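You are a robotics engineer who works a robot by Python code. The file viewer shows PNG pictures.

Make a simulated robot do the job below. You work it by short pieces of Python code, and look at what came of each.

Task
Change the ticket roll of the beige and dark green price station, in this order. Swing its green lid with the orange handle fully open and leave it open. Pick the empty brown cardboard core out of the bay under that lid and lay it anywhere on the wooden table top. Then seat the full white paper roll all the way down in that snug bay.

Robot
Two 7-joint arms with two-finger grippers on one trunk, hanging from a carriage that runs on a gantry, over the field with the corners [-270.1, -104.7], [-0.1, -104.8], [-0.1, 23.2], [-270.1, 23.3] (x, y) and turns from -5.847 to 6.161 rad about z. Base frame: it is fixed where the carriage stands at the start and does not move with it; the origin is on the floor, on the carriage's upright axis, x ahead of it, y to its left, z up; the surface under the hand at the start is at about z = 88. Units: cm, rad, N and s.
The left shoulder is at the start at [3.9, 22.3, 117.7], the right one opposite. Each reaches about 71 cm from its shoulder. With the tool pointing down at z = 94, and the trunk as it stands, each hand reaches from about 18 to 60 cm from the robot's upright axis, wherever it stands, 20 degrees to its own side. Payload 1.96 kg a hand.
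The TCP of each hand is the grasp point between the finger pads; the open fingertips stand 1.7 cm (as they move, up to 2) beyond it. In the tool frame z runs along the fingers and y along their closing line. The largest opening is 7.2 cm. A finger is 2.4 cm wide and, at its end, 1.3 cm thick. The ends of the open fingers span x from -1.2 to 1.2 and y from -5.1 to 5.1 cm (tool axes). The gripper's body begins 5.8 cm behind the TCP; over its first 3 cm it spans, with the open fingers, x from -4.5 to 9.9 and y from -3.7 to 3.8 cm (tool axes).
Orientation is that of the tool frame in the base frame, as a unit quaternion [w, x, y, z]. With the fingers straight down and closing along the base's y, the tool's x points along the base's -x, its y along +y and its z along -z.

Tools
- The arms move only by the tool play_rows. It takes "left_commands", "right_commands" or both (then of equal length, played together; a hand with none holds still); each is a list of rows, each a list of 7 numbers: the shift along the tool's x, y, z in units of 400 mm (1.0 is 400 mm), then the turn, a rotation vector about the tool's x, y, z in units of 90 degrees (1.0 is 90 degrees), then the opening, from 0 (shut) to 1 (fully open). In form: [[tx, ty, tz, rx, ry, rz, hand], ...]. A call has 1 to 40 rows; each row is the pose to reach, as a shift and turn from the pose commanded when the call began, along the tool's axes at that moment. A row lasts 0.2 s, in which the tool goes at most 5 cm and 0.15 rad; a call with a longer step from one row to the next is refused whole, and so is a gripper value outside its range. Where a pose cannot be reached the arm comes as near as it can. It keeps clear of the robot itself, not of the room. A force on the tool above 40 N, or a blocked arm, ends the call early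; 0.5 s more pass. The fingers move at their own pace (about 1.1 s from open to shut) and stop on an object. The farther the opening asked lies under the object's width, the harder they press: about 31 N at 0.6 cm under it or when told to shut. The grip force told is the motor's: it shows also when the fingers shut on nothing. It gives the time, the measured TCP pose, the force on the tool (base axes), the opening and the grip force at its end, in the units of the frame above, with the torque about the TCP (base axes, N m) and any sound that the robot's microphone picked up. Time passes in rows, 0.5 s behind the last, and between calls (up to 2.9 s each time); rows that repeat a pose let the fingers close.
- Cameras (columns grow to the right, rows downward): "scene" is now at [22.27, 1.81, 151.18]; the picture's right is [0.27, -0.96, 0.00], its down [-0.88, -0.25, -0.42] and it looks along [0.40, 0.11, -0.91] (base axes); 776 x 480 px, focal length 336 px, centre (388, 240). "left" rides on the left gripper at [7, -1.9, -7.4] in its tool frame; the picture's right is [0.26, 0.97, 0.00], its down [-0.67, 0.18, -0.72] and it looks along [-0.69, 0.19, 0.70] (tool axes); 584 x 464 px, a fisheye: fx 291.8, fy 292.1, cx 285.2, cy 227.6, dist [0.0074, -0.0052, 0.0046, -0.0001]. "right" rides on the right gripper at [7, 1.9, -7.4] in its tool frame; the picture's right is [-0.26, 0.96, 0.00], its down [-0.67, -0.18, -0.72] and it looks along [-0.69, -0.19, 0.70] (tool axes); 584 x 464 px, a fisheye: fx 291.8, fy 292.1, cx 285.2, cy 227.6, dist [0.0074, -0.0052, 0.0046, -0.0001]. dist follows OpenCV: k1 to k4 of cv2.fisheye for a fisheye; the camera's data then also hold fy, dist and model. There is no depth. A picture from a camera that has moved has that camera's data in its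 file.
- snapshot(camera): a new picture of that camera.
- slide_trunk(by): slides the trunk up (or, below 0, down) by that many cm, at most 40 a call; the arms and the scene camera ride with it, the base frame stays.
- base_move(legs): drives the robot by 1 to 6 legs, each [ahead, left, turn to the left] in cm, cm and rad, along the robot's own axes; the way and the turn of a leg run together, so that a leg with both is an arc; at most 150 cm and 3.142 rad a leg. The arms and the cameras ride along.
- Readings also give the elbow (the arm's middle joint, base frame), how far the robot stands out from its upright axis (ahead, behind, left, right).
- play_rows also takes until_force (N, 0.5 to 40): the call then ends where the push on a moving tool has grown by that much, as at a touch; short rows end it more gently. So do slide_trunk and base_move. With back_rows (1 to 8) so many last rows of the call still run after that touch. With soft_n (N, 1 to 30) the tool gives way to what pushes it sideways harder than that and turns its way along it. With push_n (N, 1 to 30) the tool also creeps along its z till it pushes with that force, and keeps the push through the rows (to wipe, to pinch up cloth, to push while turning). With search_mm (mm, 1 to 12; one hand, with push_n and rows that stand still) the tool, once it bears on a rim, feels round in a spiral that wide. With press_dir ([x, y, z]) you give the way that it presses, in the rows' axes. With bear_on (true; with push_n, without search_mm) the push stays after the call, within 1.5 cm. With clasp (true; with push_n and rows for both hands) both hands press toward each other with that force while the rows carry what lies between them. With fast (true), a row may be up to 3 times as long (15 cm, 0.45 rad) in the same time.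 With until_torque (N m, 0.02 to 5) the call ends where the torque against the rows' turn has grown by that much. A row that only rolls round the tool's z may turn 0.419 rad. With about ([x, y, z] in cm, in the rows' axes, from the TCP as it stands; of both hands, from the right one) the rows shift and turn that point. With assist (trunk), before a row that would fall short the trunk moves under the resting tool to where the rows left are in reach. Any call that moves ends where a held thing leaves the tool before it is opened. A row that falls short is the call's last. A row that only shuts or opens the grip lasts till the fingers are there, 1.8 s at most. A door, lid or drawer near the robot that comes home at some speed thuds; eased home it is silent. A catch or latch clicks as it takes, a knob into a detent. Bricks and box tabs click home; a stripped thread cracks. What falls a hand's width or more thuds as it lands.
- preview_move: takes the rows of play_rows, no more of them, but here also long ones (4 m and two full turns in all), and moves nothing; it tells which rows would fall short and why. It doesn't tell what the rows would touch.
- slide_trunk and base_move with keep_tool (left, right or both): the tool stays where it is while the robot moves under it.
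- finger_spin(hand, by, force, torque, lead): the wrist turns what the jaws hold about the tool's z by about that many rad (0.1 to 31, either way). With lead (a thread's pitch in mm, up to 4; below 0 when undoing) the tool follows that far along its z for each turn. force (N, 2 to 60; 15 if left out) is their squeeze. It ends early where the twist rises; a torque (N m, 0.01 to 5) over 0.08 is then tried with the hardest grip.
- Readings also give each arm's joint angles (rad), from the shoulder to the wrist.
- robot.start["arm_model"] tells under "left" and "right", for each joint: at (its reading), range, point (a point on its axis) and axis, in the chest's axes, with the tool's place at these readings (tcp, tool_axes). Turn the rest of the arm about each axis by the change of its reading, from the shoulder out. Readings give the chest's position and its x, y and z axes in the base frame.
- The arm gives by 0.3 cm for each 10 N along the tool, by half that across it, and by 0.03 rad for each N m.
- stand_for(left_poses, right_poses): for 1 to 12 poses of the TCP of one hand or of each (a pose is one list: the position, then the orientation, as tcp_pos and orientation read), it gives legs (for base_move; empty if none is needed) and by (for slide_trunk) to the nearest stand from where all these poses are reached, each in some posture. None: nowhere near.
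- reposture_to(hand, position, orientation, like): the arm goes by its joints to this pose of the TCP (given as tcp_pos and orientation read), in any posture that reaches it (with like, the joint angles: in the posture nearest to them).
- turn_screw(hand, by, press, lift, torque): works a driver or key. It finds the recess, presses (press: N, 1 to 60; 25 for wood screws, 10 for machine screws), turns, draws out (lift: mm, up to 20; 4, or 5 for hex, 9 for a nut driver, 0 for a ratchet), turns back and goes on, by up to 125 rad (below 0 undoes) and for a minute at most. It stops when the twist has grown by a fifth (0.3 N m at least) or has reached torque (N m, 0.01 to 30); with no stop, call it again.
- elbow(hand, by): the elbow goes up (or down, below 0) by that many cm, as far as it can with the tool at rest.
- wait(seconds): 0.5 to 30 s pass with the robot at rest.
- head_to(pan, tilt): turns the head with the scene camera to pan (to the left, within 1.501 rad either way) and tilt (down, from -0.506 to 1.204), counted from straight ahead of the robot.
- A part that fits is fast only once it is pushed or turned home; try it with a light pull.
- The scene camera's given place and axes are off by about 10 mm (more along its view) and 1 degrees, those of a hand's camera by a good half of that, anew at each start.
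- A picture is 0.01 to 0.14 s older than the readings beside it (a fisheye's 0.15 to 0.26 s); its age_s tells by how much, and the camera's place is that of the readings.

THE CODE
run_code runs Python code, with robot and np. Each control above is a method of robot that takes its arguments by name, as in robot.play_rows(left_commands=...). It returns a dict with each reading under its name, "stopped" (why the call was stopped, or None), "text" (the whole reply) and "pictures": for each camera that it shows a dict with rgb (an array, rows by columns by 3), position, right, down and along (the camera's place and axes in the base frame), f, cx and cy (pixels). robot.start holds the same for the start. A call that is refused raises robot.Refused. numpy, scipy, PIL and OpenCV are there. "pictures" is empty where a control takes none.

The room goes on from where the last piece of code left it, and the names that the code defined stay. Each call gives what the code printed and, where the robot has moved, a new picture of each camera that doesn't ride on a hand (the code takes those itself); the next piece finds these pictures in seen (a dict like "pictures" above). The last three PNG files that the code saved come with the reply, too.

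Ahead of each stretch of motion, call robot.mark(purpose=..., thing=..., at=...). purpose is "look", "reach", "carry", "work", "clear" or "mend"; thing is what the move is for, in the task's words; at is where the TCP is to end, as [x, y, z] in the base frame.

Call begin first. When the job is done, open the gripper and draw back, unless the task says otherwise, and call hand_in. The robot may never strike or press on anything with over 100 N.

Request:
begin()

```text
The code runs in /workdir/runs/start0.
t: 0.0
left_tcp_pos: [43.33, 9.79, 122.49]
left_orientation: [0.0, 0.001, 1.0, 0.0]
left_contact_force: [0.2, 1.1, 0.5]
left_wrist_torque: [-0.03, 0.0, 0.0]
left_gripper_width: 7.22
left_grasp_force: 0.0
left_joint angles: [2.704, -0.133, 0.335, 1.222, 0.241, -1.461, 0.12]
left_elbow: [17.13, 17.91, 139.73]
right_tcp_pos: [39.82, -31.89, 129.41]
right_orientation: [0.0, 0.0, 1.0, 0.0]
right_contact_force: [-0.6, 0.9, 0.1]
right_wrist_torque: [0.01, -0.03, -0.01]
right_gripper_width: 7.2
right_grasp_force: 0.0
right_joint angles: [2.801, 0.014, -0.211, 1.145, 0.579, -1.677, -0.782]
right_elbow: [14.97, -23.14, 141.45]
trunk travel left (down, up): [-50.0, 34.0]
robot x, y, heading: [-0.22, -0.1, -0.001]
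stands out: [47.9, 9.4, 28.0, 37.0]
chest position: [-0.18, -0.02, 117.79]
chest axes: [[1.0, 0.0, 0.0], [0.0, 1.0, 0.0], [0.0, 0.0, 1.0]]
head pan, tilt: [0.278, 1.143]
at 0 s; pictures: scene
```

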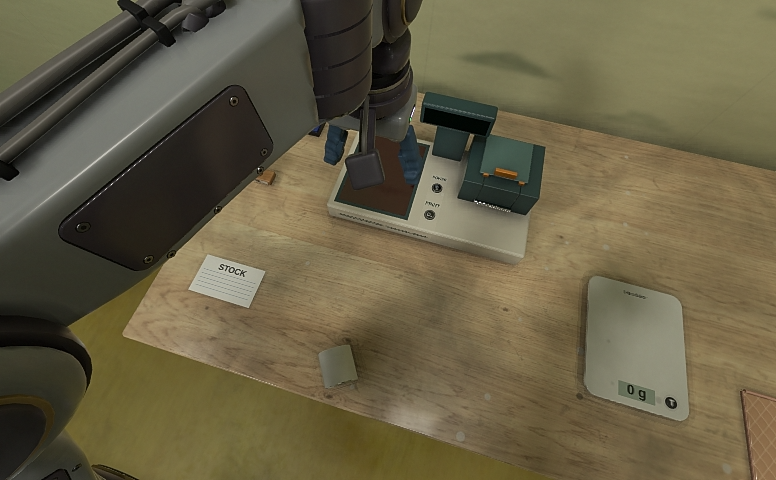

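```python
from PIL import Image
import cv2, json
print(robot.start.keys())
print(robot.start['arm_model'])
def save(p,name,scale=1,box=None):
    im=Image.fromarray(p['rgb'] if isinstance(p,dict) else p)
    if box: im=im.crop(box)
    if scale!=1: im=im.resize((int(im.width*scale),int(im.height*scale)),Image.LANCZOS)
    im.save(name)
def snap(c):
    r=robot.snapshot(camera=c)
    return r['pictures'][c]
S0=snap('scene');L0=snap('left');R0=snap('right')
for p in (S0,L0,R0): print({k:v for k,v in p.items() if k!='rgb'})
save(S0,'s.png',4,(320,70,580,280));save(L0,'l.png',2);save(R0,'r.png',2)
```

```text
dict_keys(['stopped', 'text', 't', 'left_tcp_pos', 'left_orientation', 'left_contact_force', 'left_wrist_torque', 'left_gripper_width', 'left_grasp_force', 'left_joint angles', 'left_elbow', 'right_tcp_pos', 'right_orientation', 'right_contact_force', 'right_wrist_torque', 'right_gripper_width', 'right_grasp_force', 'right_joint angles', 'right_elbow', 'trunk travel left (down, up)', 'robot x, y, heading', 'stands out', 'chest position', 'chest axes', 'head pan, tilt', 'pictures', 'arm_model'])
{'left': {'at': [2.70404, -0.13265, 0.33475, 1.22243, 0.23998, -1.46084, 0.11956], 'range': [[-1.15192, 2.96706], [-0.40143, 2.56563], [-2.56563, 2.56563], [0.03491, 2.51327], [-1.46608, 1.46608], [-2.00713, 2.00713], [-3.00197, 3.00197]], 'point': [[4.0, 15.79, 0.0], [4.0, 22.27, 0.0], [7.28, 21.23, 7.02], [17.27, 17.92, 22.18], [36.55, 10.72, 22.77], [43.4, 9.89, 22.0], [43.4, 9.89, 16.5]], 'axis': [[0.0, -1.0, 0.0], [-0.9058, 0.0, 0.4237], [-0.4199, 0.1322, -0.8979], [0.3505, 0.9362, -0.026], [0.1089, -0.0131, 0.994], [-0.1193, -0.9929, 0.0], [0.0, 0.0, 1.0]], 'slides': [False, False, False, False, False, False, False], 'tcp': [43.4, 9.9, 4.7], 'tool_axes': [[-1.0, 0.0, 0.0],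 [0.0, 1.0, 0.0], [0.0, 0.0, -1.0]]}, 'right': {'at': [2.80125, 0.01361, -0.21188, 1.14546, 0.57962, -1.67744, -0.78103], 'range': [[-1.15192, 2.96706], [-0.40143, 2.56563], [-2.56563, 2.56563], [0.03491, 2.51327], [-1.46608, 1.46608], [-2.00713, 2.00713], [-3.00197, 3.00197]], 'point': [[4.0, -15.79, 0.0], [4.0, -22.27, 0.0], [6.61, -22.37, 7.37], [15.25, -23.21, 23.65], [34.96, -27.02, 28.23], [39.86, -31.89, 28.97], [39.86, -31.88, 23.47]], 'axis': [[0.0, -1.0, 0.0], [0.9426, 0.0, -0.3338], [0.3338, -0.0137, 0.9425], [0.2027, 0.9775, -0.0576], [0.0759, -0.0744, -0.9943], [-0.7043, -0.7099, -0.0006], [0.0003, 0.0006, -1.0]], 'slides': [False, False, False, False, False, False, False], 'tcp': [39.86, -31.88, 11.67], 'tool_axes': [[-1.0, 0.0004, -0.0003], [0.0004, 1.0, 0.0006], [0.0003, 0.0006, -1.0]]}}
{'position': array([ 22.27,   1.81, 151.18]), 'right': array([ 0.2733, -0.9619,  0.    ]), 'down': array([-0.8752, -0.2486, -0.4151]), 'along': array([ 0.3993,  0.1134, -0.9098]), 'f': 336.2, 'cx': 388.0, 'cy': 240.0, 'age_s': 0.039}
{'position': array([ 36.21,   8.09, 129.78]), 'right': array([-2.632e-01,  9.648e-01, -4.000e-04]), 'down': array([0.6749, 0.1844, 0.7145]), 'along': array([ 0.6894,  0.1878, -0.6996]), 'f': 291.8, 'cx': 285.2, 'cy': 227.6, 'fy': 292.1, 'dist': array([ 0.0074, -0.0052,  0.0046, -0.0001]), 'model': 'fisheye', 'age_s': 0.213}
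{'position': array([ 32.67, -29.89, 136.84]), 'right': array([0.2628, 0.9649, 0.001 ]), 'down': array([ 0.6734, -0.1841,  0.716 ]), 'along': array([ 0.691 , -0.1876, -0.6981]), 'f': 291.8, 'cx': 285.2, 'cy': 227.6, 'fy': 292.1, 'dist': array([ 0.0074, -0.0052,  0.0046, -0.0001]), 'model': 'fisheye', 'age_s': 0.199}
at 0 s; pictures: s.png, l.png, r.png
```

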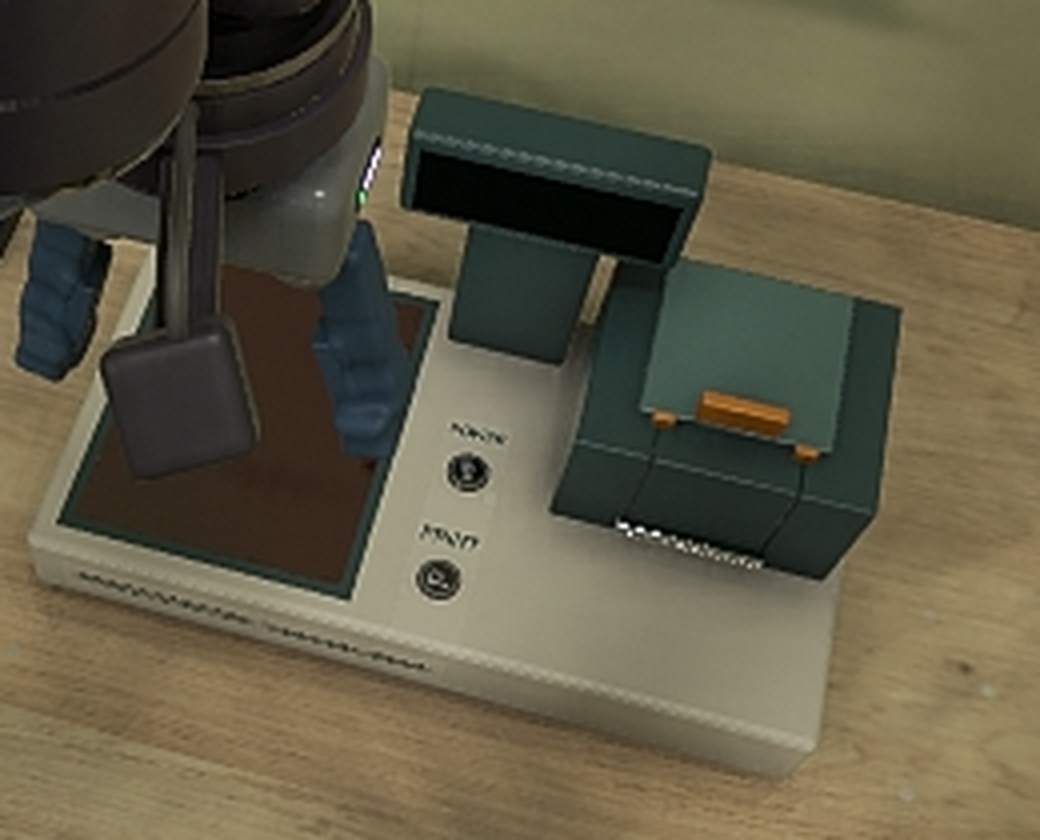

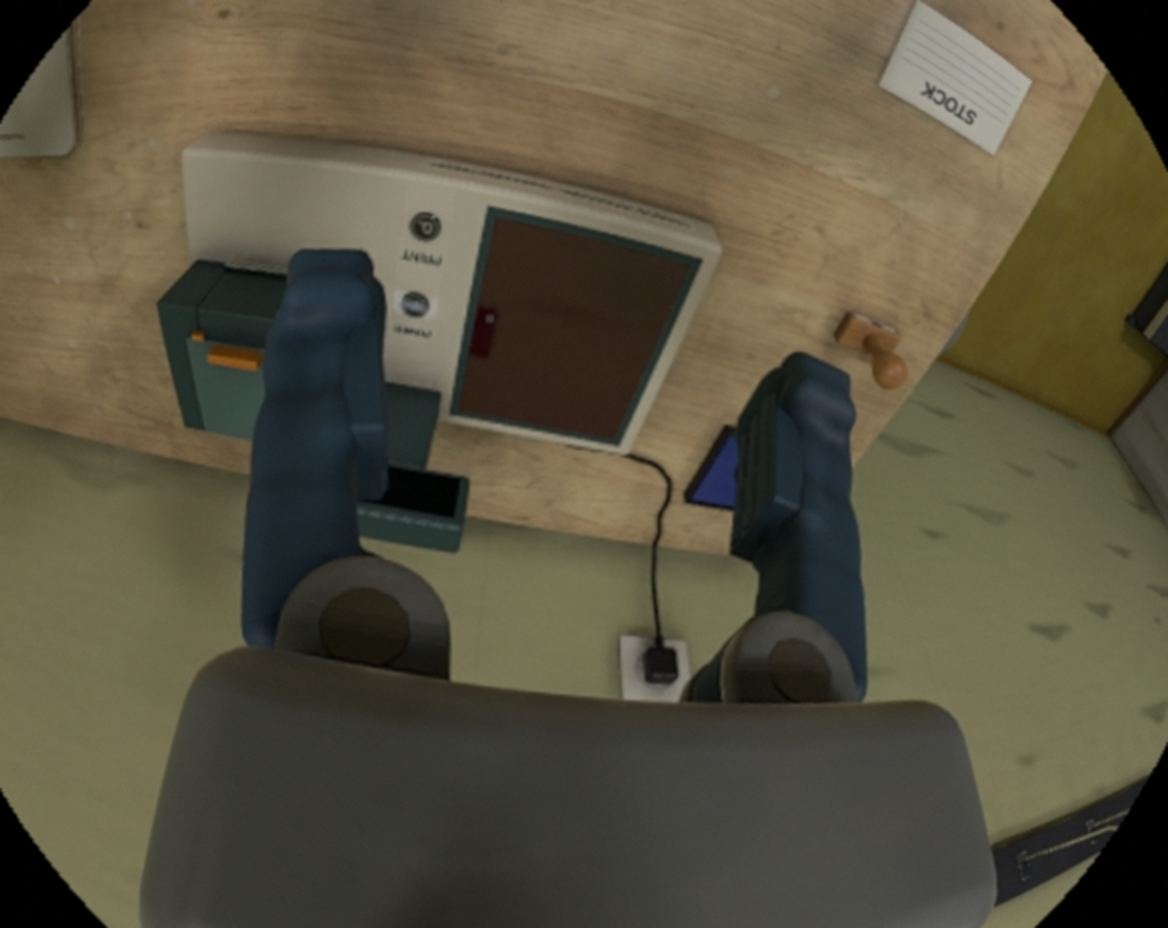

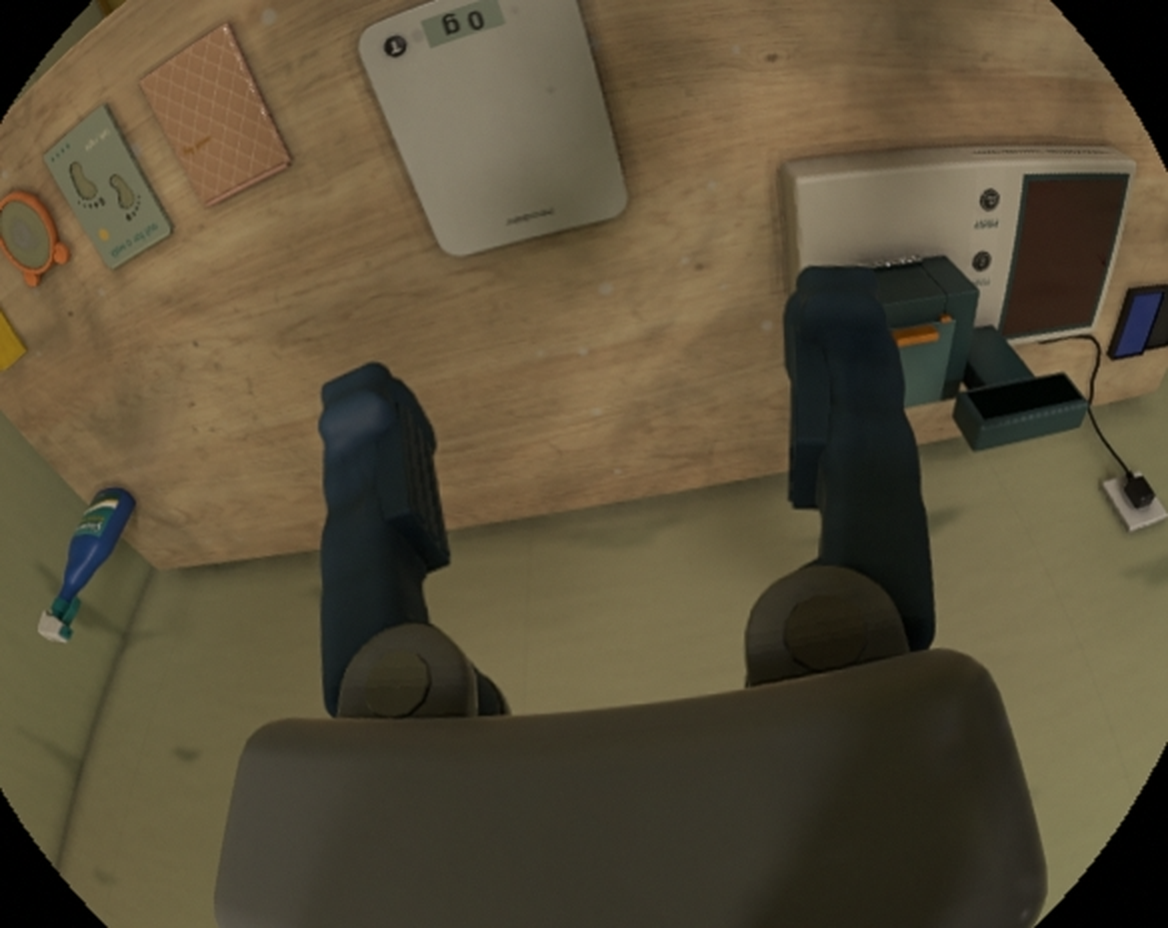

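```python
from scipy.spatial.transform import Rotation as Rot
def ray(p,u,v):
    x=(u-p['cx'])/p['f']; y=(v-p['cy'])/p.get('fy',p['f'])
    if p.get('model')=='fisheye':
        td=np.hypot(x,y); k=p['dist']; t=td
        for _ in range(10):
            t=td/(1+k[0]*t**2+k[1]*t**4+k[2]*t**6+k[3]*t**8)
        s=np.sin(t)/max(td,1e-9)
        d=np.array([x*s,y*s,np.cos(t)])
    else: d=np.array([x,y,1.])
    d=d[0]*p['right']+d[1]*p['down']+d[2]*p['along']
    return np.array(p['position'],float),d/np.linalg.norm(d)
def proj(p,X):
    d=np.array(X,float)-p['position']; c=np.array([d@p['right'],d@p['down'],d@p['along']])
    if p.get('model')=='fisheye':
        r=np.hypot(c[0],c[1]); t=np.arctan2(r,c[2]);k=p['dist']
        td=t*(1+k[0]*t**2+k[1]*t**4+k[2]*t**6+k[3]*t**8)
        return np.array([p['cx']+p['f']*td*c[0]/r,p['cy']+p['fy']*td*c[1]/r])
    return np.array([p['cx']+p['f']*c[0]/c[2],p['cy']+p['f']*c[1]/c[2]])
def onz(p,u,v,z):
    o,d=ray(p,u,v); return o+d*(z-o[2])/d[2]
def tri(*obs):
    A=np.zeros((3,3));b=np.zeros(3);rs=[]
    for p,u,v in obs:
        o,d=ray(p,u,v);M=np.eye(3)-np.outer(d,d);A+=M;b+=M@o;rs.append((o,M))
    X=np.linalg.solve(A,b)
    return X,[round(float(np.linalg.norm(M@(X-o))),2) for o,M in rs]
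from PIL import ImageDraw
def zoom(p,name,box,scale,grid=10,pts=None,gamma=1.0):
    a=p['rgb']
    if gamma!=1: a=(255*(a/255.)**gamma).astype(np.uint8)
    im=Image.fromarray(a).crop(box); im=im.resize((im.width*scale,im.height*scale),Image.BICUBIC)
    d=ImageDraw.Draw(im)
    if grid:
      for x in range((box[0]//grid+1)*grid,box[2],grid):
        X=(x-box[0]+.5)*scale; d.line([X,0,X,8],fill='yellow'); d.text((X+2,8),str(x),fill='yellow')
      for y in range((box[1]//grid+1)*grid,box[3],grid):
        Y=(y-box[1]+.5)*scale; d.line([0,Y,8,Y],fill='yellow'); d.text((10,Y-5),str(y),fill='yellow')
    if pts is not None:
        for X in pts:
            u,v=proj(p,X); u=(u-box[0]+.5)*scale; v=(v-box[1]+.5)*scale
            d.ellipse([u-2,v-2,u+2,v+2],fill='red')
    im.save(name)
np.set_printoptions(precision=2,suppress=True)
zoom(S0,'s.png',(445,120,565,230),9,gamma=.7)
zoom(L0,'l.png',(60,110,170,230),8,gamma=.7)
zoom(R0,'r.png',(420,110,550,230),8,gamma=.7)
```

```text
at 0 s; pictures: s.png, l.png, r.png
```

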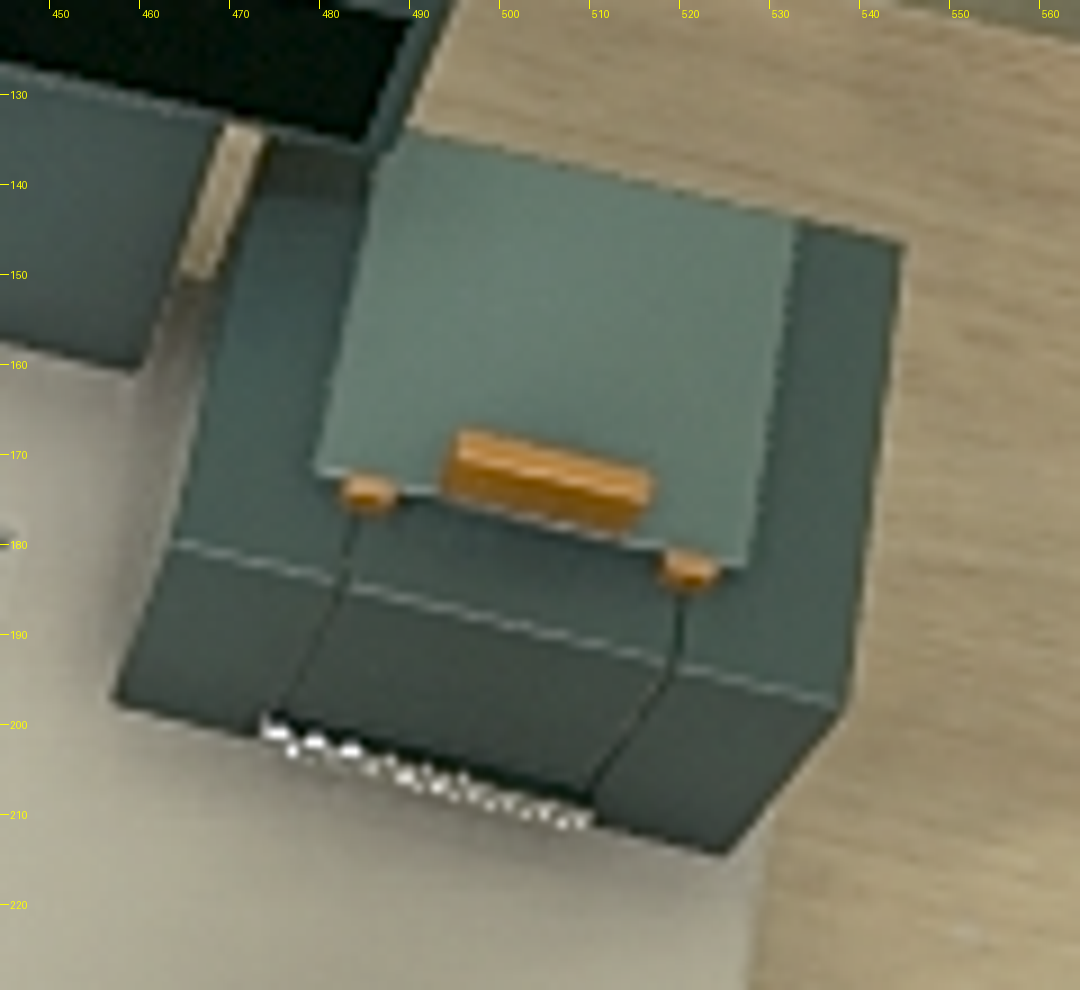

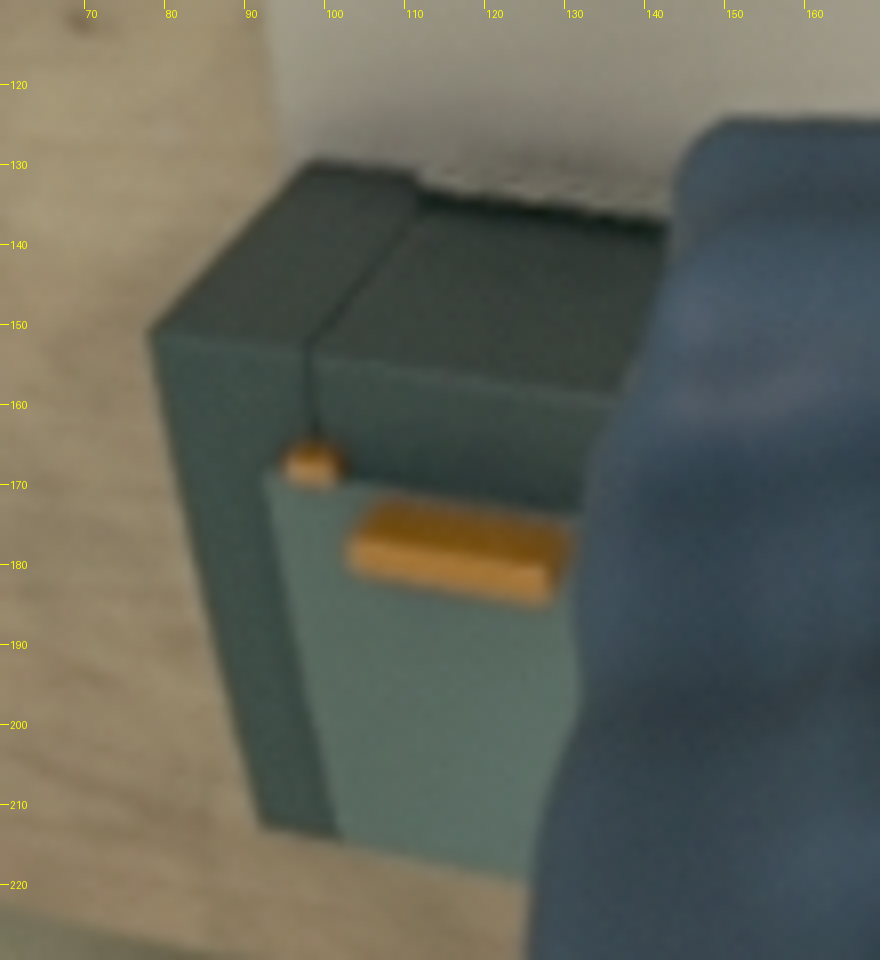

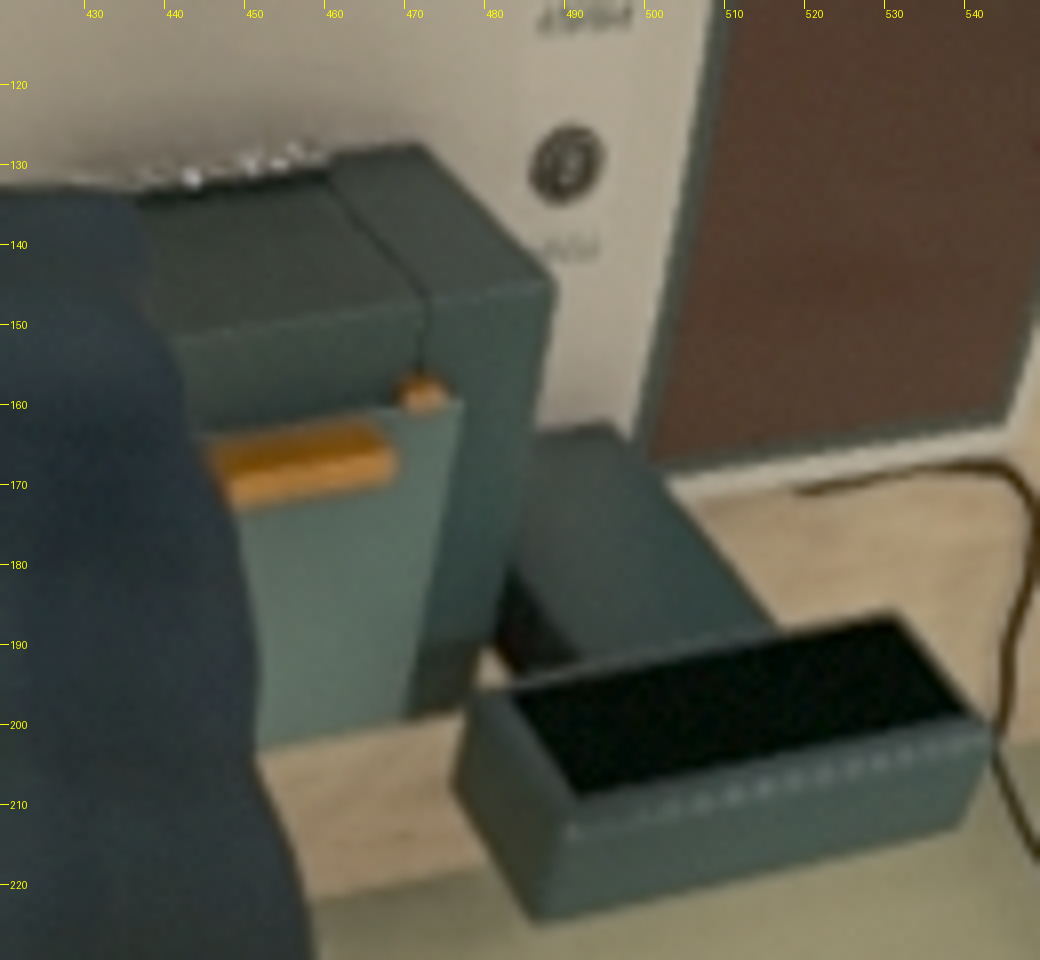

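```python
zoom(S0,'s2.png',(300,325,380,405),12,gamma=.8)
zoom(S0,'s3.png',(320,190,450,255),9,gamma=.8)
```

```text
at 0 s; pictures: s2.png, s3.png
```

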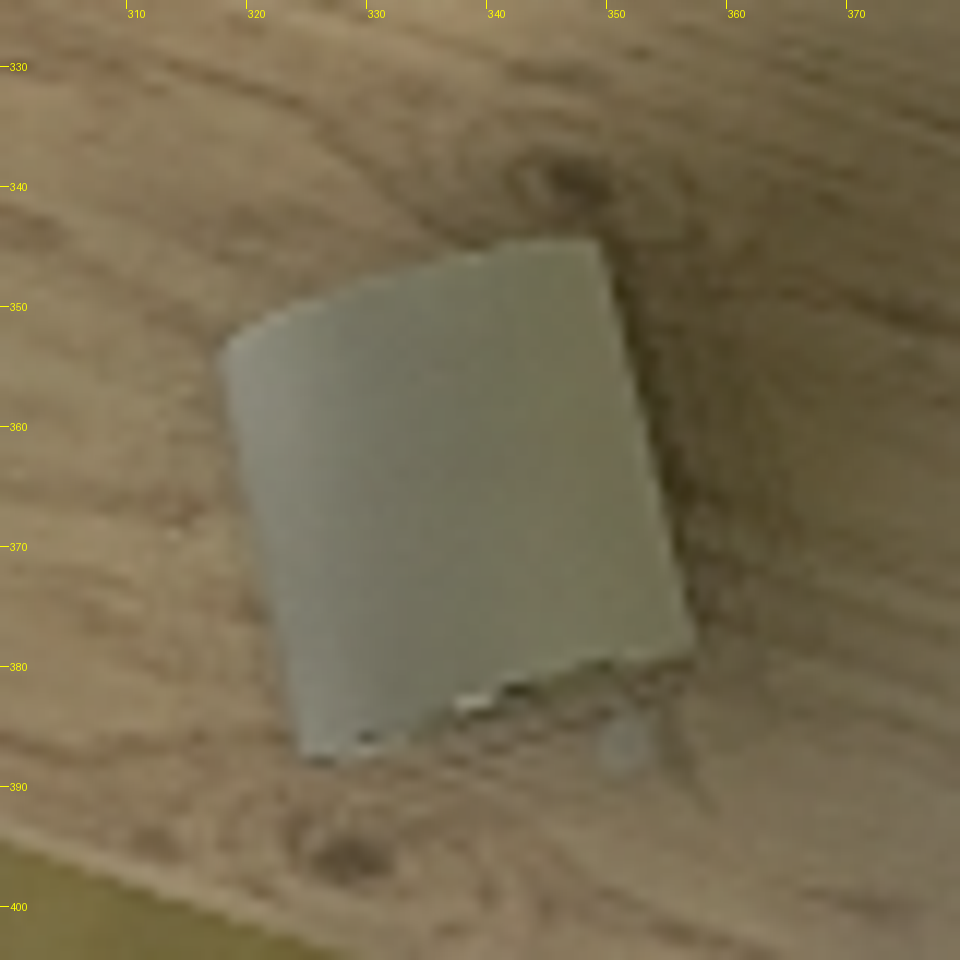

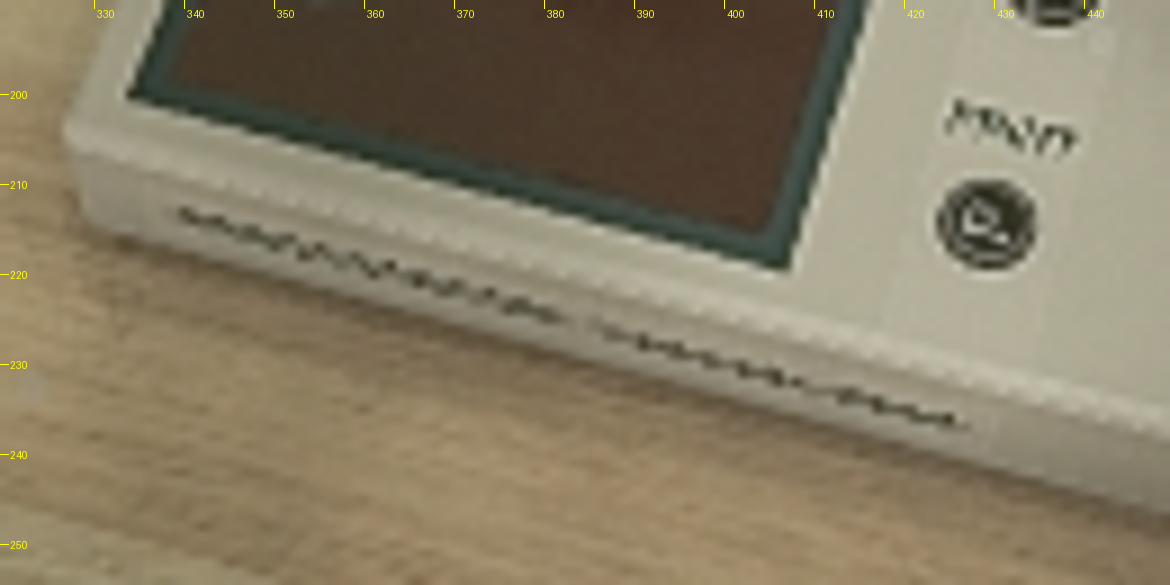

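```python
P={
'print':[(S0,429,214.5),(L0,212.5,113),(R0,494.5,100)],
'power':[(S0,436.5,188),(L0,207,152),(R0,490.3,130)],
'house FR top':[(S0,538.5,197.5),(L0,78,151)],
'house FL top':[(S0,463.5,179.5),(R0,488.7,145)],
'house FR bot':[(S0,525,214.5),(L0,98,129.5)],
'house FL bot':[(S0,456.7,197.5),(R0,471.5,127.5)],
'house BR top':[(S0,545,146.5),(L0,92,212.7)],
'lid FR':[(S0,527.5,182.5),(L0,92.5,168.5)],
'lid FL':[(S0,479.5,171.8),(R0,477,159.5)],
'lid BR':[(S0,533,144),(L0,102,214.5)],
'catchR':[(S0,521.3,182.3),(L0,98.5,168.3)],
'catchL':[(S0,485.5,173.8),(R0,472.3,159.3)],
'handle top R':[(S0,517,173.7),(L0,103,178.7)],
'handle top L':[(S0,495,168.5),(R0,469,167.5),(L0,128.7,183)],
'disp FR top':[(S0,494,118),(R0,490.5,213.5)],
'disp BR top':[(S0,497.5,107),(R0,486.5,225)],
'glass FR':[(S0,407,219.5),(L0,243.5,103),(R0,511.5,87)],
'glass FL':[(S0,333.5,200),(L0,351.5,129.5),(R0,565,87)],
'knot':[(S0,561.3,236.7),(L0,69.5,112.3),(R0,349,132.5)],
}
for k,v in P.items(): print(k,*tri(*v))
for uv in [(318,353.5),(349.5,344.5),(357.5,378.5),(324.5,388)]: print(onz(S0,*uv,90.7))
for uv in [(122,335),(550,478),(420,93),(775,171)]: print(onz(S0,*uv,88))
```

```text
print [54.2   2.67 93.53] [0.73, 0.72, 0.1]
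power [60.68  2.63 93.31] [0.73, 0.65, 0.09]
house FR top [ 59.17 -15.09 100.21] [0.56, 0.56]
house FL top [60.01 -1.76 99.53] [0.4, 0.4]
house FR bot [ 58.68 -14.73  94.8 ] [0.53, 0.53]
house FL bot [60.11 -1.7  93.12] [0.4, 0.4]
house BR top [ 72.22 -15.74  99.04] [0.46, 0.46]
lid FR [ 61.7  -12.88 100.36] [0.55, 0.55]
lid FL [ 62.18  -4.23 100.07] [0.32, 0.32]
lid BR [ 71.54 -13.27  99.65] [0.52, 0.52]
catchR [ 61.45 -11.81 100.37] [0.54, 0.54]
catchL [ 61.88  -5.33 100.23] [0.35, 0.35]
handle top R [ 62.25 -10.61 101.43] [0.54, 0.54]
handle top L [ 62.27  -6.63 101.34] [0.62, 0.09, 0.53]
disp FR top [ 68.46  -3.92 107.04] [0.34, 0.34]
disp BR top [ 71.1   -4.12 107.14] [0.32, 0.32]
glass FR [51.88  6.51 93.54] [0.8, 0.73, 0.15]
glass FL [51.85 21.53 93.78] [0.93, 0.97, 0.2]
knot [ 59.69 -24.72  88.3 ] [0.63, 0.4, 0.24]
[24.97 15.04 90.7 ]
[27.86 10.33 90.7 ]
[23.05  7.31 90.7 ]
[20.19 12.09 90.7 ]
[18.32 51.28 88.  ]
[ 17.62 -25.8   88.  ]
[92.36 13.13 88.  ]
[ 90.73 -70.43  88.  ]
at 0 s; pictures: none, as the robot has not moved
```

```python
from scipy.optimize import least_squares
AM=robot.start['arm_model']
def fk(hand,q,full=False):
    m=AM[hand]; R=np.eye(3); t=np.zeros(3); pts=[]
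    for i in range(7):
        a=np.array(m['axis'][i]);a=a/np.linalg.norm(a); p=np.array(m['point'][i])
        pts.append(R@p+t)
        Ri=Rot.from_rotvec(a*(q[i]-m['at'][i])).as_matrix()
        t=t+R@(p-Ri@p); R=R@Ri
    X=R@np.array(m['tcp'])+t; T=R@np.array(m['tool_axes']).T
    return (X,T,pts) if full else (X,T)
def Rz(a): return Rot.from_rotvec([0,0,a]).as_matrix()
def Ry(a): return Rot.from_rotvec([0,a,0]).as_matrix()
def Rx(a): return Rot.from_rotvec([a,0,0]).as_matrix()
DOWN=np.diag([-1.,1,-1])
def tool(tilt=0,yaw=0): # tilt deg: fingers lean forward (+x) ; yaw deg about base z
    return Rz(np.radians(yaw))@Ry(-np.radians(tilt))@DOWN
def quat(R):
    x,y,z,w=Rot.from_matrix(R).as_quat(); return [float(w),float(x),float(y),float(z)]
def mat(q): return Rot.from_quat([q[1],q[2],q[3],q[0]]).as_matrix()
def ik(hand,X,T,stand,q0):
    bx,by,th,cz=stand; Rc=Rz(th); Xc=Rc.T@(np.array(X)-[bx,by,cz]); Tc=Rc.T@T
    rg=np.array(AM[hand]['range']); mid=rg.mean(1); hw=(rg[:,1]-rg[:,0])/2
    def f(q):
        x,t=fk(hand,q)
        return np.r_[x-Xc,20*Rot.from_matrix(t@Tc.T).as_rotvec(),0.05*(q-q0),0.1*((q-mid)/hw)**4]
    s=least_squares(f,np.clip(q0,rg[:,0]+.03,rg[:,1]-.03),bounds=(rg[:,0]+.02,rg[:,1]-.02))
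    return s.x,np.linalg.norm(s.fun[:6])
print(tool(30)[:,2])
poses={'handle':([62,-8.6,102],tool(25)),'mid':([66,-8.6,108.5],tool(0)),'open':([75,-8.6,110],tool(10)),'bayY':([66.5,-8.6,98],tool(0)),'bayX':([66.5,-8.6,98],tool(0,90)),'roll':([24,11,91],tool(0,32)),'roll2':([24,11,91],tool(0,122))}
print(robot.stand_for(right_poses=[list(map(float,X))+quat(T) for X,T in poses.values()])['text'])
for stand in [(-.2,0,.8,118),(-.2,-5,1.05,118),(-.2,-10,1.05,125),(-.2,-15,1.2,125),(-.2,-10,1.05,132)]:
    q=np.array(AM['right']['at']); print(stand)
    for k,(X,T) in poses.items():
        q,e=ik('right',X,T,stand,q); print('  ',k,q,round(e,2), Rz(stand[2])@fk('right',q,True)[2][3]+[stand[0],stand[1],stand[3]])
```

```text
[ 0.5   0.   -0.87]
legs: [[0.0, 0.0, 1.047]]
by: 10.0
(-0.2, 0, 0.8, 118)
   handle [ 2.65  0.39 -0.56  1.86  0.08 -0.23  0.09] 0.0 [ 35.9  -10.99 137.58]
   mid [ 2.45  0.51 -0.52  1.12  0.01 -1.19  0.08] 0.0 [ 39.69 -10.86 133.4 ]
   open [ 1.93  0.69 -0.25  0.21 -0.   -1.44  0.07] 0.5 [ 44.32 -10.7  122.4 ]
   bayY [ 2.22  0.61 -0.39  1.12  0.04 -0.97  0.06] 0.0 [ 42.5  -10.74 128.5 ]
   bayX [ 2.11  0.53 -0.69  1.04 -0.62 -0.93 -1.03] 0.0 [ 42.81  -8.85 127.19]
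   roll [ 2.27 -0.02  0.67  2.33  0.48 -0.05  0.7 ] 0.0 [ 31.75   4.2  133.14]
   roll2 [ 2.18  0.09  0.78  2.32  0.66 -0.04 -0.9 ] 0.0 [ 34.5    3.37 131.27]
(-0.2, -5, 1.05, 118)
   handle [ 2.65  0.33 -0.94  1.98 -0.16 -0.16  0.2 ] 0.0 [ 36.67  -6.86 138.28]
   mid [ 2.59  0.54 -0.97  1.28 -0.42 -1.09  0.37] 0.0 [ 40.66  -9.48 135.17]
   open [ 2.37  0.79 -0.76  0.69 -0.33 -1.22  0.34] 0.0 [ 44.95 -11.03 128.76]
   bayY [ 2.33  0.65 -0.88  1.28 -0.45 -0.84  0.39] 0.0 [ 43.94  -8.1  130.05]
   bayX [ 2.16  0.62 -1.06  1.18 -0.89 -0.75 -0.89] 0.0 [ 44.47  -6.08 127.91]
   roll [ 2.35 -0.02  0.48  2.35  0.32 -0.05  0.84] 0.0 [ 29.63   5.93 134.45]
   roll2 [ 2.26  0.12  0.6   2.35  0.52 -0.04 -0.77] 0.0 [ 33.08   5.33 132.88]
(-0.2, -10, 1.05, 125)
   handle [ 2.54  0.56 -0.56  1.9   0.18 -0.02  0.23] 0.0 [ 41.22 -12.96 141.14]
   mid [ 2.47  0.62 -0.63  1.31  0.   -0.95  0.2 ] 0.0 [ 42.59 -13.32 139.39]
   open [ 2.18  0.76 -0.5   0.75 -0.03 -1.07  0.2 ] 0.0 [ 45.58 -13.06 133.18]
   bayY [ 2.14  0.75 -0.46  1.19 -0.06 -0.78  0.24] 0.0 [ 45.6  -12.4  132.72]
   bayX [ 1.98  0.63 -0.75  1.11 -0.65 -0.71 -0.91] 0.0 [ 45.29  -9.49 131.02]
   roll [ 1.99 -0.02  0.53  2.    0.47 -0.04  0.72] 0.0 [ 31.78   4.83 133.33]
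   roll2 [ 1.96  0.02  0.56  2.    0.52 -0.03 -0.87] 0.0 [ 32.63   4.58 132.83]
(-0.2, -15, 1.2, 125)
   handle [ 2.55  0.56 -0.68  1.92  0.14 -0.02  0.32] 0.0 [ 41.23 -12.22 141.32]
   mid [ 2.51  0.65 -0.81  1.34 -0.16 -0.93  0.34] 0.0 [ 42.87 -13.41 139.71]
   open [ 2.27  0.83 -0.69  0.81 -0.17 -1.04  0.35] 0.0 [ 45.99 -13.79 133.97]
   bayY [ 2.18  0.79 -0.64  1.22 -0.22 -0.75  0.39] 0.0 [ 45.93 -12.21 132.97]
   bayX [ 1.98  0.7  -0.88  1.12 -0.76 -0.66 -0.79] 0.0 [ 45.58  -9.46 130.77]
   roll [ 2.01 -0.    0.4   1.94  0.36 -0.11  0.79] 0.0 [ 29.82   4.04 133.89]
   roll2 [ 2.    0.02  0.43  1.93  0.39 -0.1  -0.8 ] 0.0 [ 30.34   3.94 133.67]
(-0.2, -10, 1.05, 132)
   handle [ 2.34  0.79 -0.34  1.79  0.31  0.13  0.15] 0.0 [ 44.97 -14.6  142.41]
   mid [ 2.32  0.77 -0.39  1.27  0.23 -0.81  0.04] 0.0 [ 44.95 -14.2  142.33]
   open [ 1.98  0.83 -0.27  0.72  0.12 -0.95  0.08] 0.0 [ 46.53 -12.95 136.31]
   bayY [ 1.85  0.86 -0.15  1.03  0.08 -0.72  0.13] 0.0 [ 46.81 -12.89 133.96]
   bayX [ 1.74  0.72 -0.52  0.96 -0.53 -0.67 -0.95] 0.0 [ 46.28 -10.35 132.77]
   roll [1.69 0.02 0.55 1.79 0.55 0.07 0.59] 0.0 [ 33.29   5.58 132.75]
   roll2 [ 1.7   0.    0.53  1.79  0.53  0.06 -0.97] 0.0 [ 32.91   5.76 133.  ]
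at 0 s; pictures: scene
```

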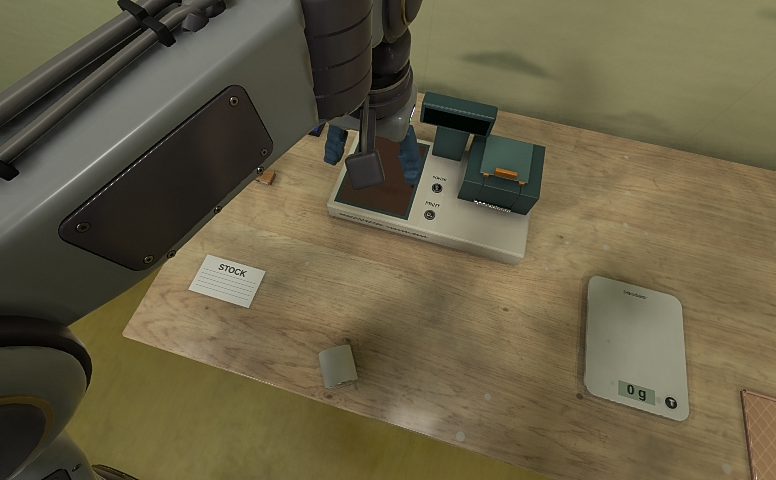

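```python
def show(r,h='right'):
    print('stopped:',r['stopped'],'| t',r['t'],'| pos',r[h+'_tcp_pos'],'q',r[h+'_orientation'],'F',r[h+'_contact_force'],'M',r[h+'_wrist_torque'],'w',r[h+'_gripper_width'],'g',r[h+'_grasp_force'])
    print('   joints',r[h+'_joint angles'],'elbow',r[h+'_elbow'],'base',r.get('robot x, y, heading'),'chest',r.get('chest position'))
robot.mark(purpose='reach',thing='orange handle of the green lid',at=[50,-9,129])
r=robot.base_move(legs=[[0,0,0.5]]); show(r)
S1=snap('scene');R1=snap('right')
r=robot.base_move(legs=[[0,0,0.55]],keep_tool='right'); show(r)
r=robot.slide_trunk(by=8,keep_tool='right'); show(r)
r=robot.head_to(pan=-1.3,tilt=1.05); print(r['text'])
S2=snap('scene');R2=snap('right')
save(S1,'s1.png',1.5);save(R2,'r.png',2)
```

```text
stopped: None | t 1.9 | pos [50.01, -8.88, 129.34] q [-0.001, -0.246, 0.969, 0.0] F [0.4, -0.4, -0.2] M [0.0, -0.01, 0.0] w 7.2 g 0.1
   joints [2.801, 0.014, -0.213, 1.145, 0.579, -1.677, -0.782] elbow [24.44, -13.54, 141.18] base [-0.17, -0.11, 0.498] chest [-0.18, -0.03, 117.79]
stopped: None | t 6.9 | pos [50.02, -9.54, 129.27] q [0.0, -0.239, 0.971, -0.002] F [-0.4, -0.1, -0.1] M [0.04, -0.03, 0.03] w 7.2 g 0.0
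   joints [2.976, 0.079, -0.942, 1.391, 1.375, -1.656, -1.765] elbow [27.65, -5.1, 142.51] base [0.04, 0.03, 1.034] chest [-0.18, -0.02, 117.83]
stopped: None | t 8.0 | pos [50.03, -9.42, 129.57] q [0.0, -0.24, 0.971, -0.003] F [-0.2, -0.4, -0.1] M [0.02, 0.02, -0.02] w 7.2 g 0.1
   joints [2.96, 0.099, -0.937, 1.374, 1.477, -1.655, -1.862] elbow [28.38, -5.09, 143.06] base [0.04, 0.03, 1.034] chest [-0.11, 0.07, 118.19]
t: 10.1
left_tcp_pos: [13.46, 42.34, 122.81]
left_orientation: [0.001, -0.496, 0.869, -0.001]
left_contact_force: [0.7, -0.7, -0.1]
left_wrist_torque: [0.0, -0.03, 0.01]
left_gripper_width: 7.22
left_grasp_force: 0.1
left_joint angles: [2.704, -0.133, 0.339, 1.222, 0.257, -1.459, 0.108]
left_elbow: [-6.53, 24.02, 140.57]
right_tcp_pos: [50.03, -9.4, 129.57]
right_orientation: [0.0, -0.24, 0.971, -0.003]
right_contact_force: [-0.4, 0.7, 0.2]
right_wrist_torque: [0.01, 0.01, 0.02]
right_gripper_width: 7.2
right_grasp_force: 0.0
right_joint angles: [2.958, 0.098, -0.937, 1.374, 1.475, -1.656, -1.861]
right_elbow: [28.38, -5.09, 143.06]
trunk travel left (down, up): [-50.5, 33.5]
robot x, y, heading: [0.04, 0.03, 1.034]
stands out: [47.9, 9.4, 28.0, 53.0]
chest position: [-0.11, 0.07, 118.19]
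chest axes: [[0.5087, 0.8609, 0.0], [-0.8609, 0.5087, 0.0], [0.0, 0.0, 1.0]]
head pan, tilt: [-1.302, 1.051]
at 10 s; pictures: scene, s1.png, r.png
```

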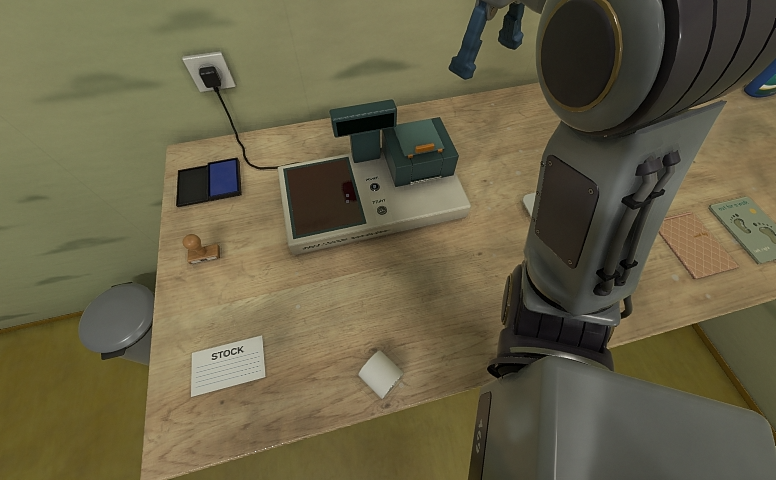

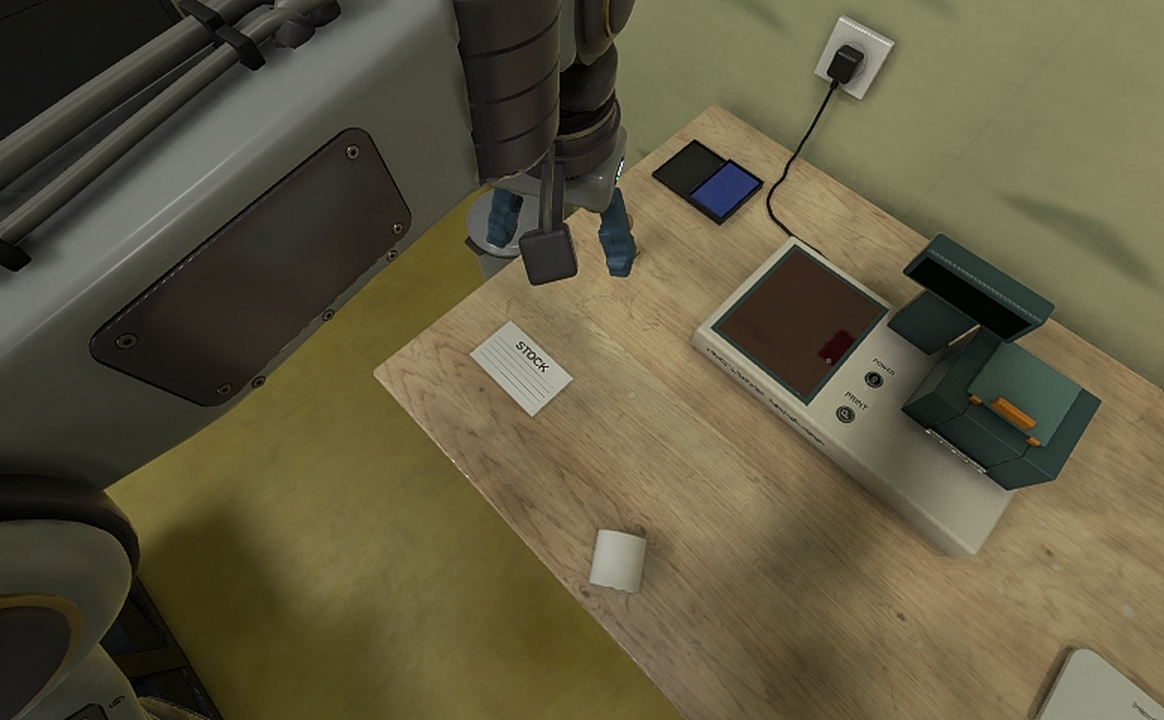

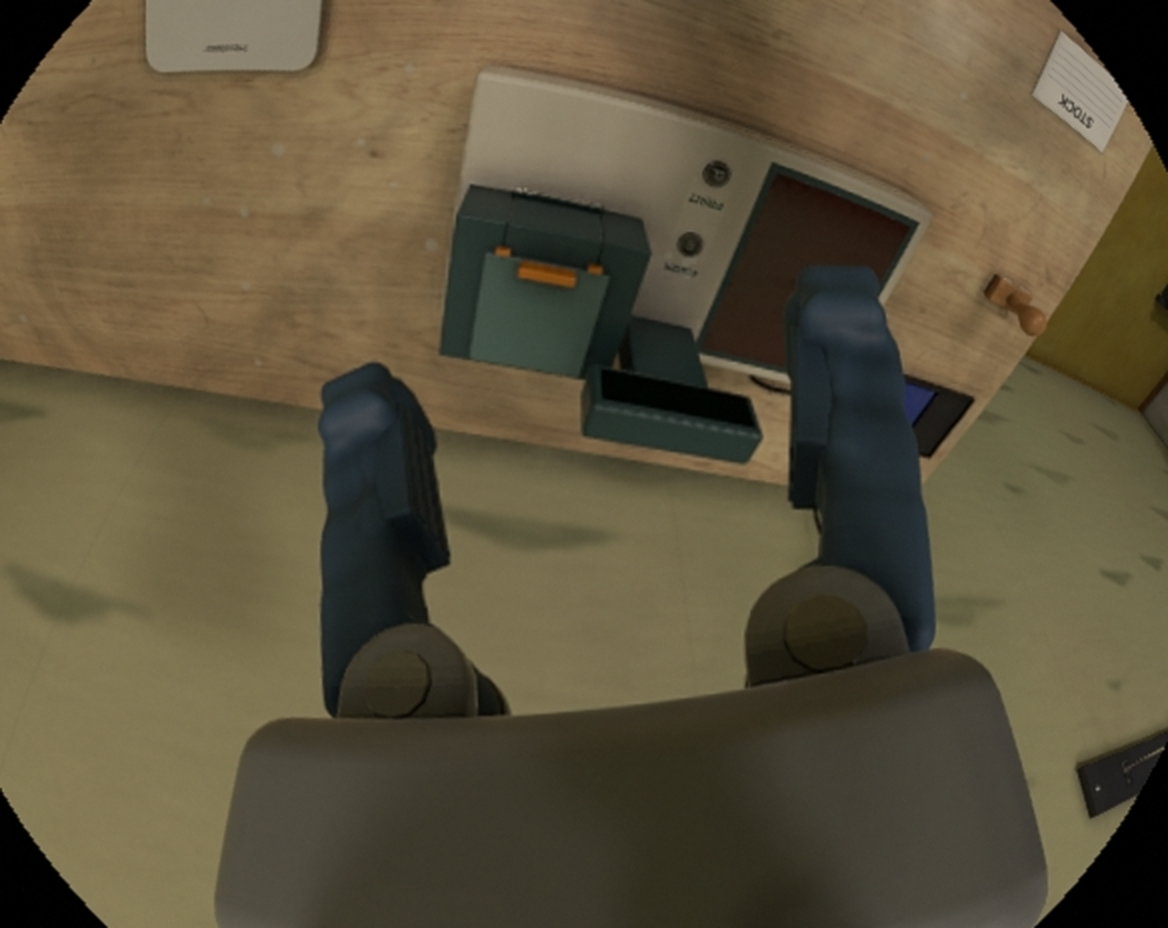

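```python
print({k:v for k,v in R2.items() if k!='rgb'});print({k:v for k,v in S2.items() if k!='rgb'})
zoom(R2,'r.png',(210,85,335,200),9,gamma=.7)
zoom(S2,'s.png',(375,105,475,195),10,gamma=.7)
zoom(S1,'s1.png',(595,210,745,335),8,gamma=.7)
```

```text
{'position': array([ 42.9 , -11.05, 137.06]), 'right': array([-0.22,  0.98, -0.01]), 'down': array([0.68, 0.16, 0.72]), 'along': array([ 0.7 ,  0.15, -0.7 ]), 'f': 291.8, 'cx': 285.2, 'cy': 227.6, 'fy': 292.1, 'dist': array([ 0.01, -0.01,  0.  , -0.  ]), 'model': 'fisheye', 'age_s': 0.215}
{'position': array([ 15.16,  11.84, 152.34]), 'right': array([-0.26, -0.97,  0.  ]), 'down': array([-0.84,  0.23, -0.5 ]), 'along': array([ 0.48, -0.13, -0.87]), 'f': 336.2, 'cx': 388.0, 'cy': 240.0, 'age_s': 0.021}
at 10 s; pictures: r.png, s.png, s1.png
```

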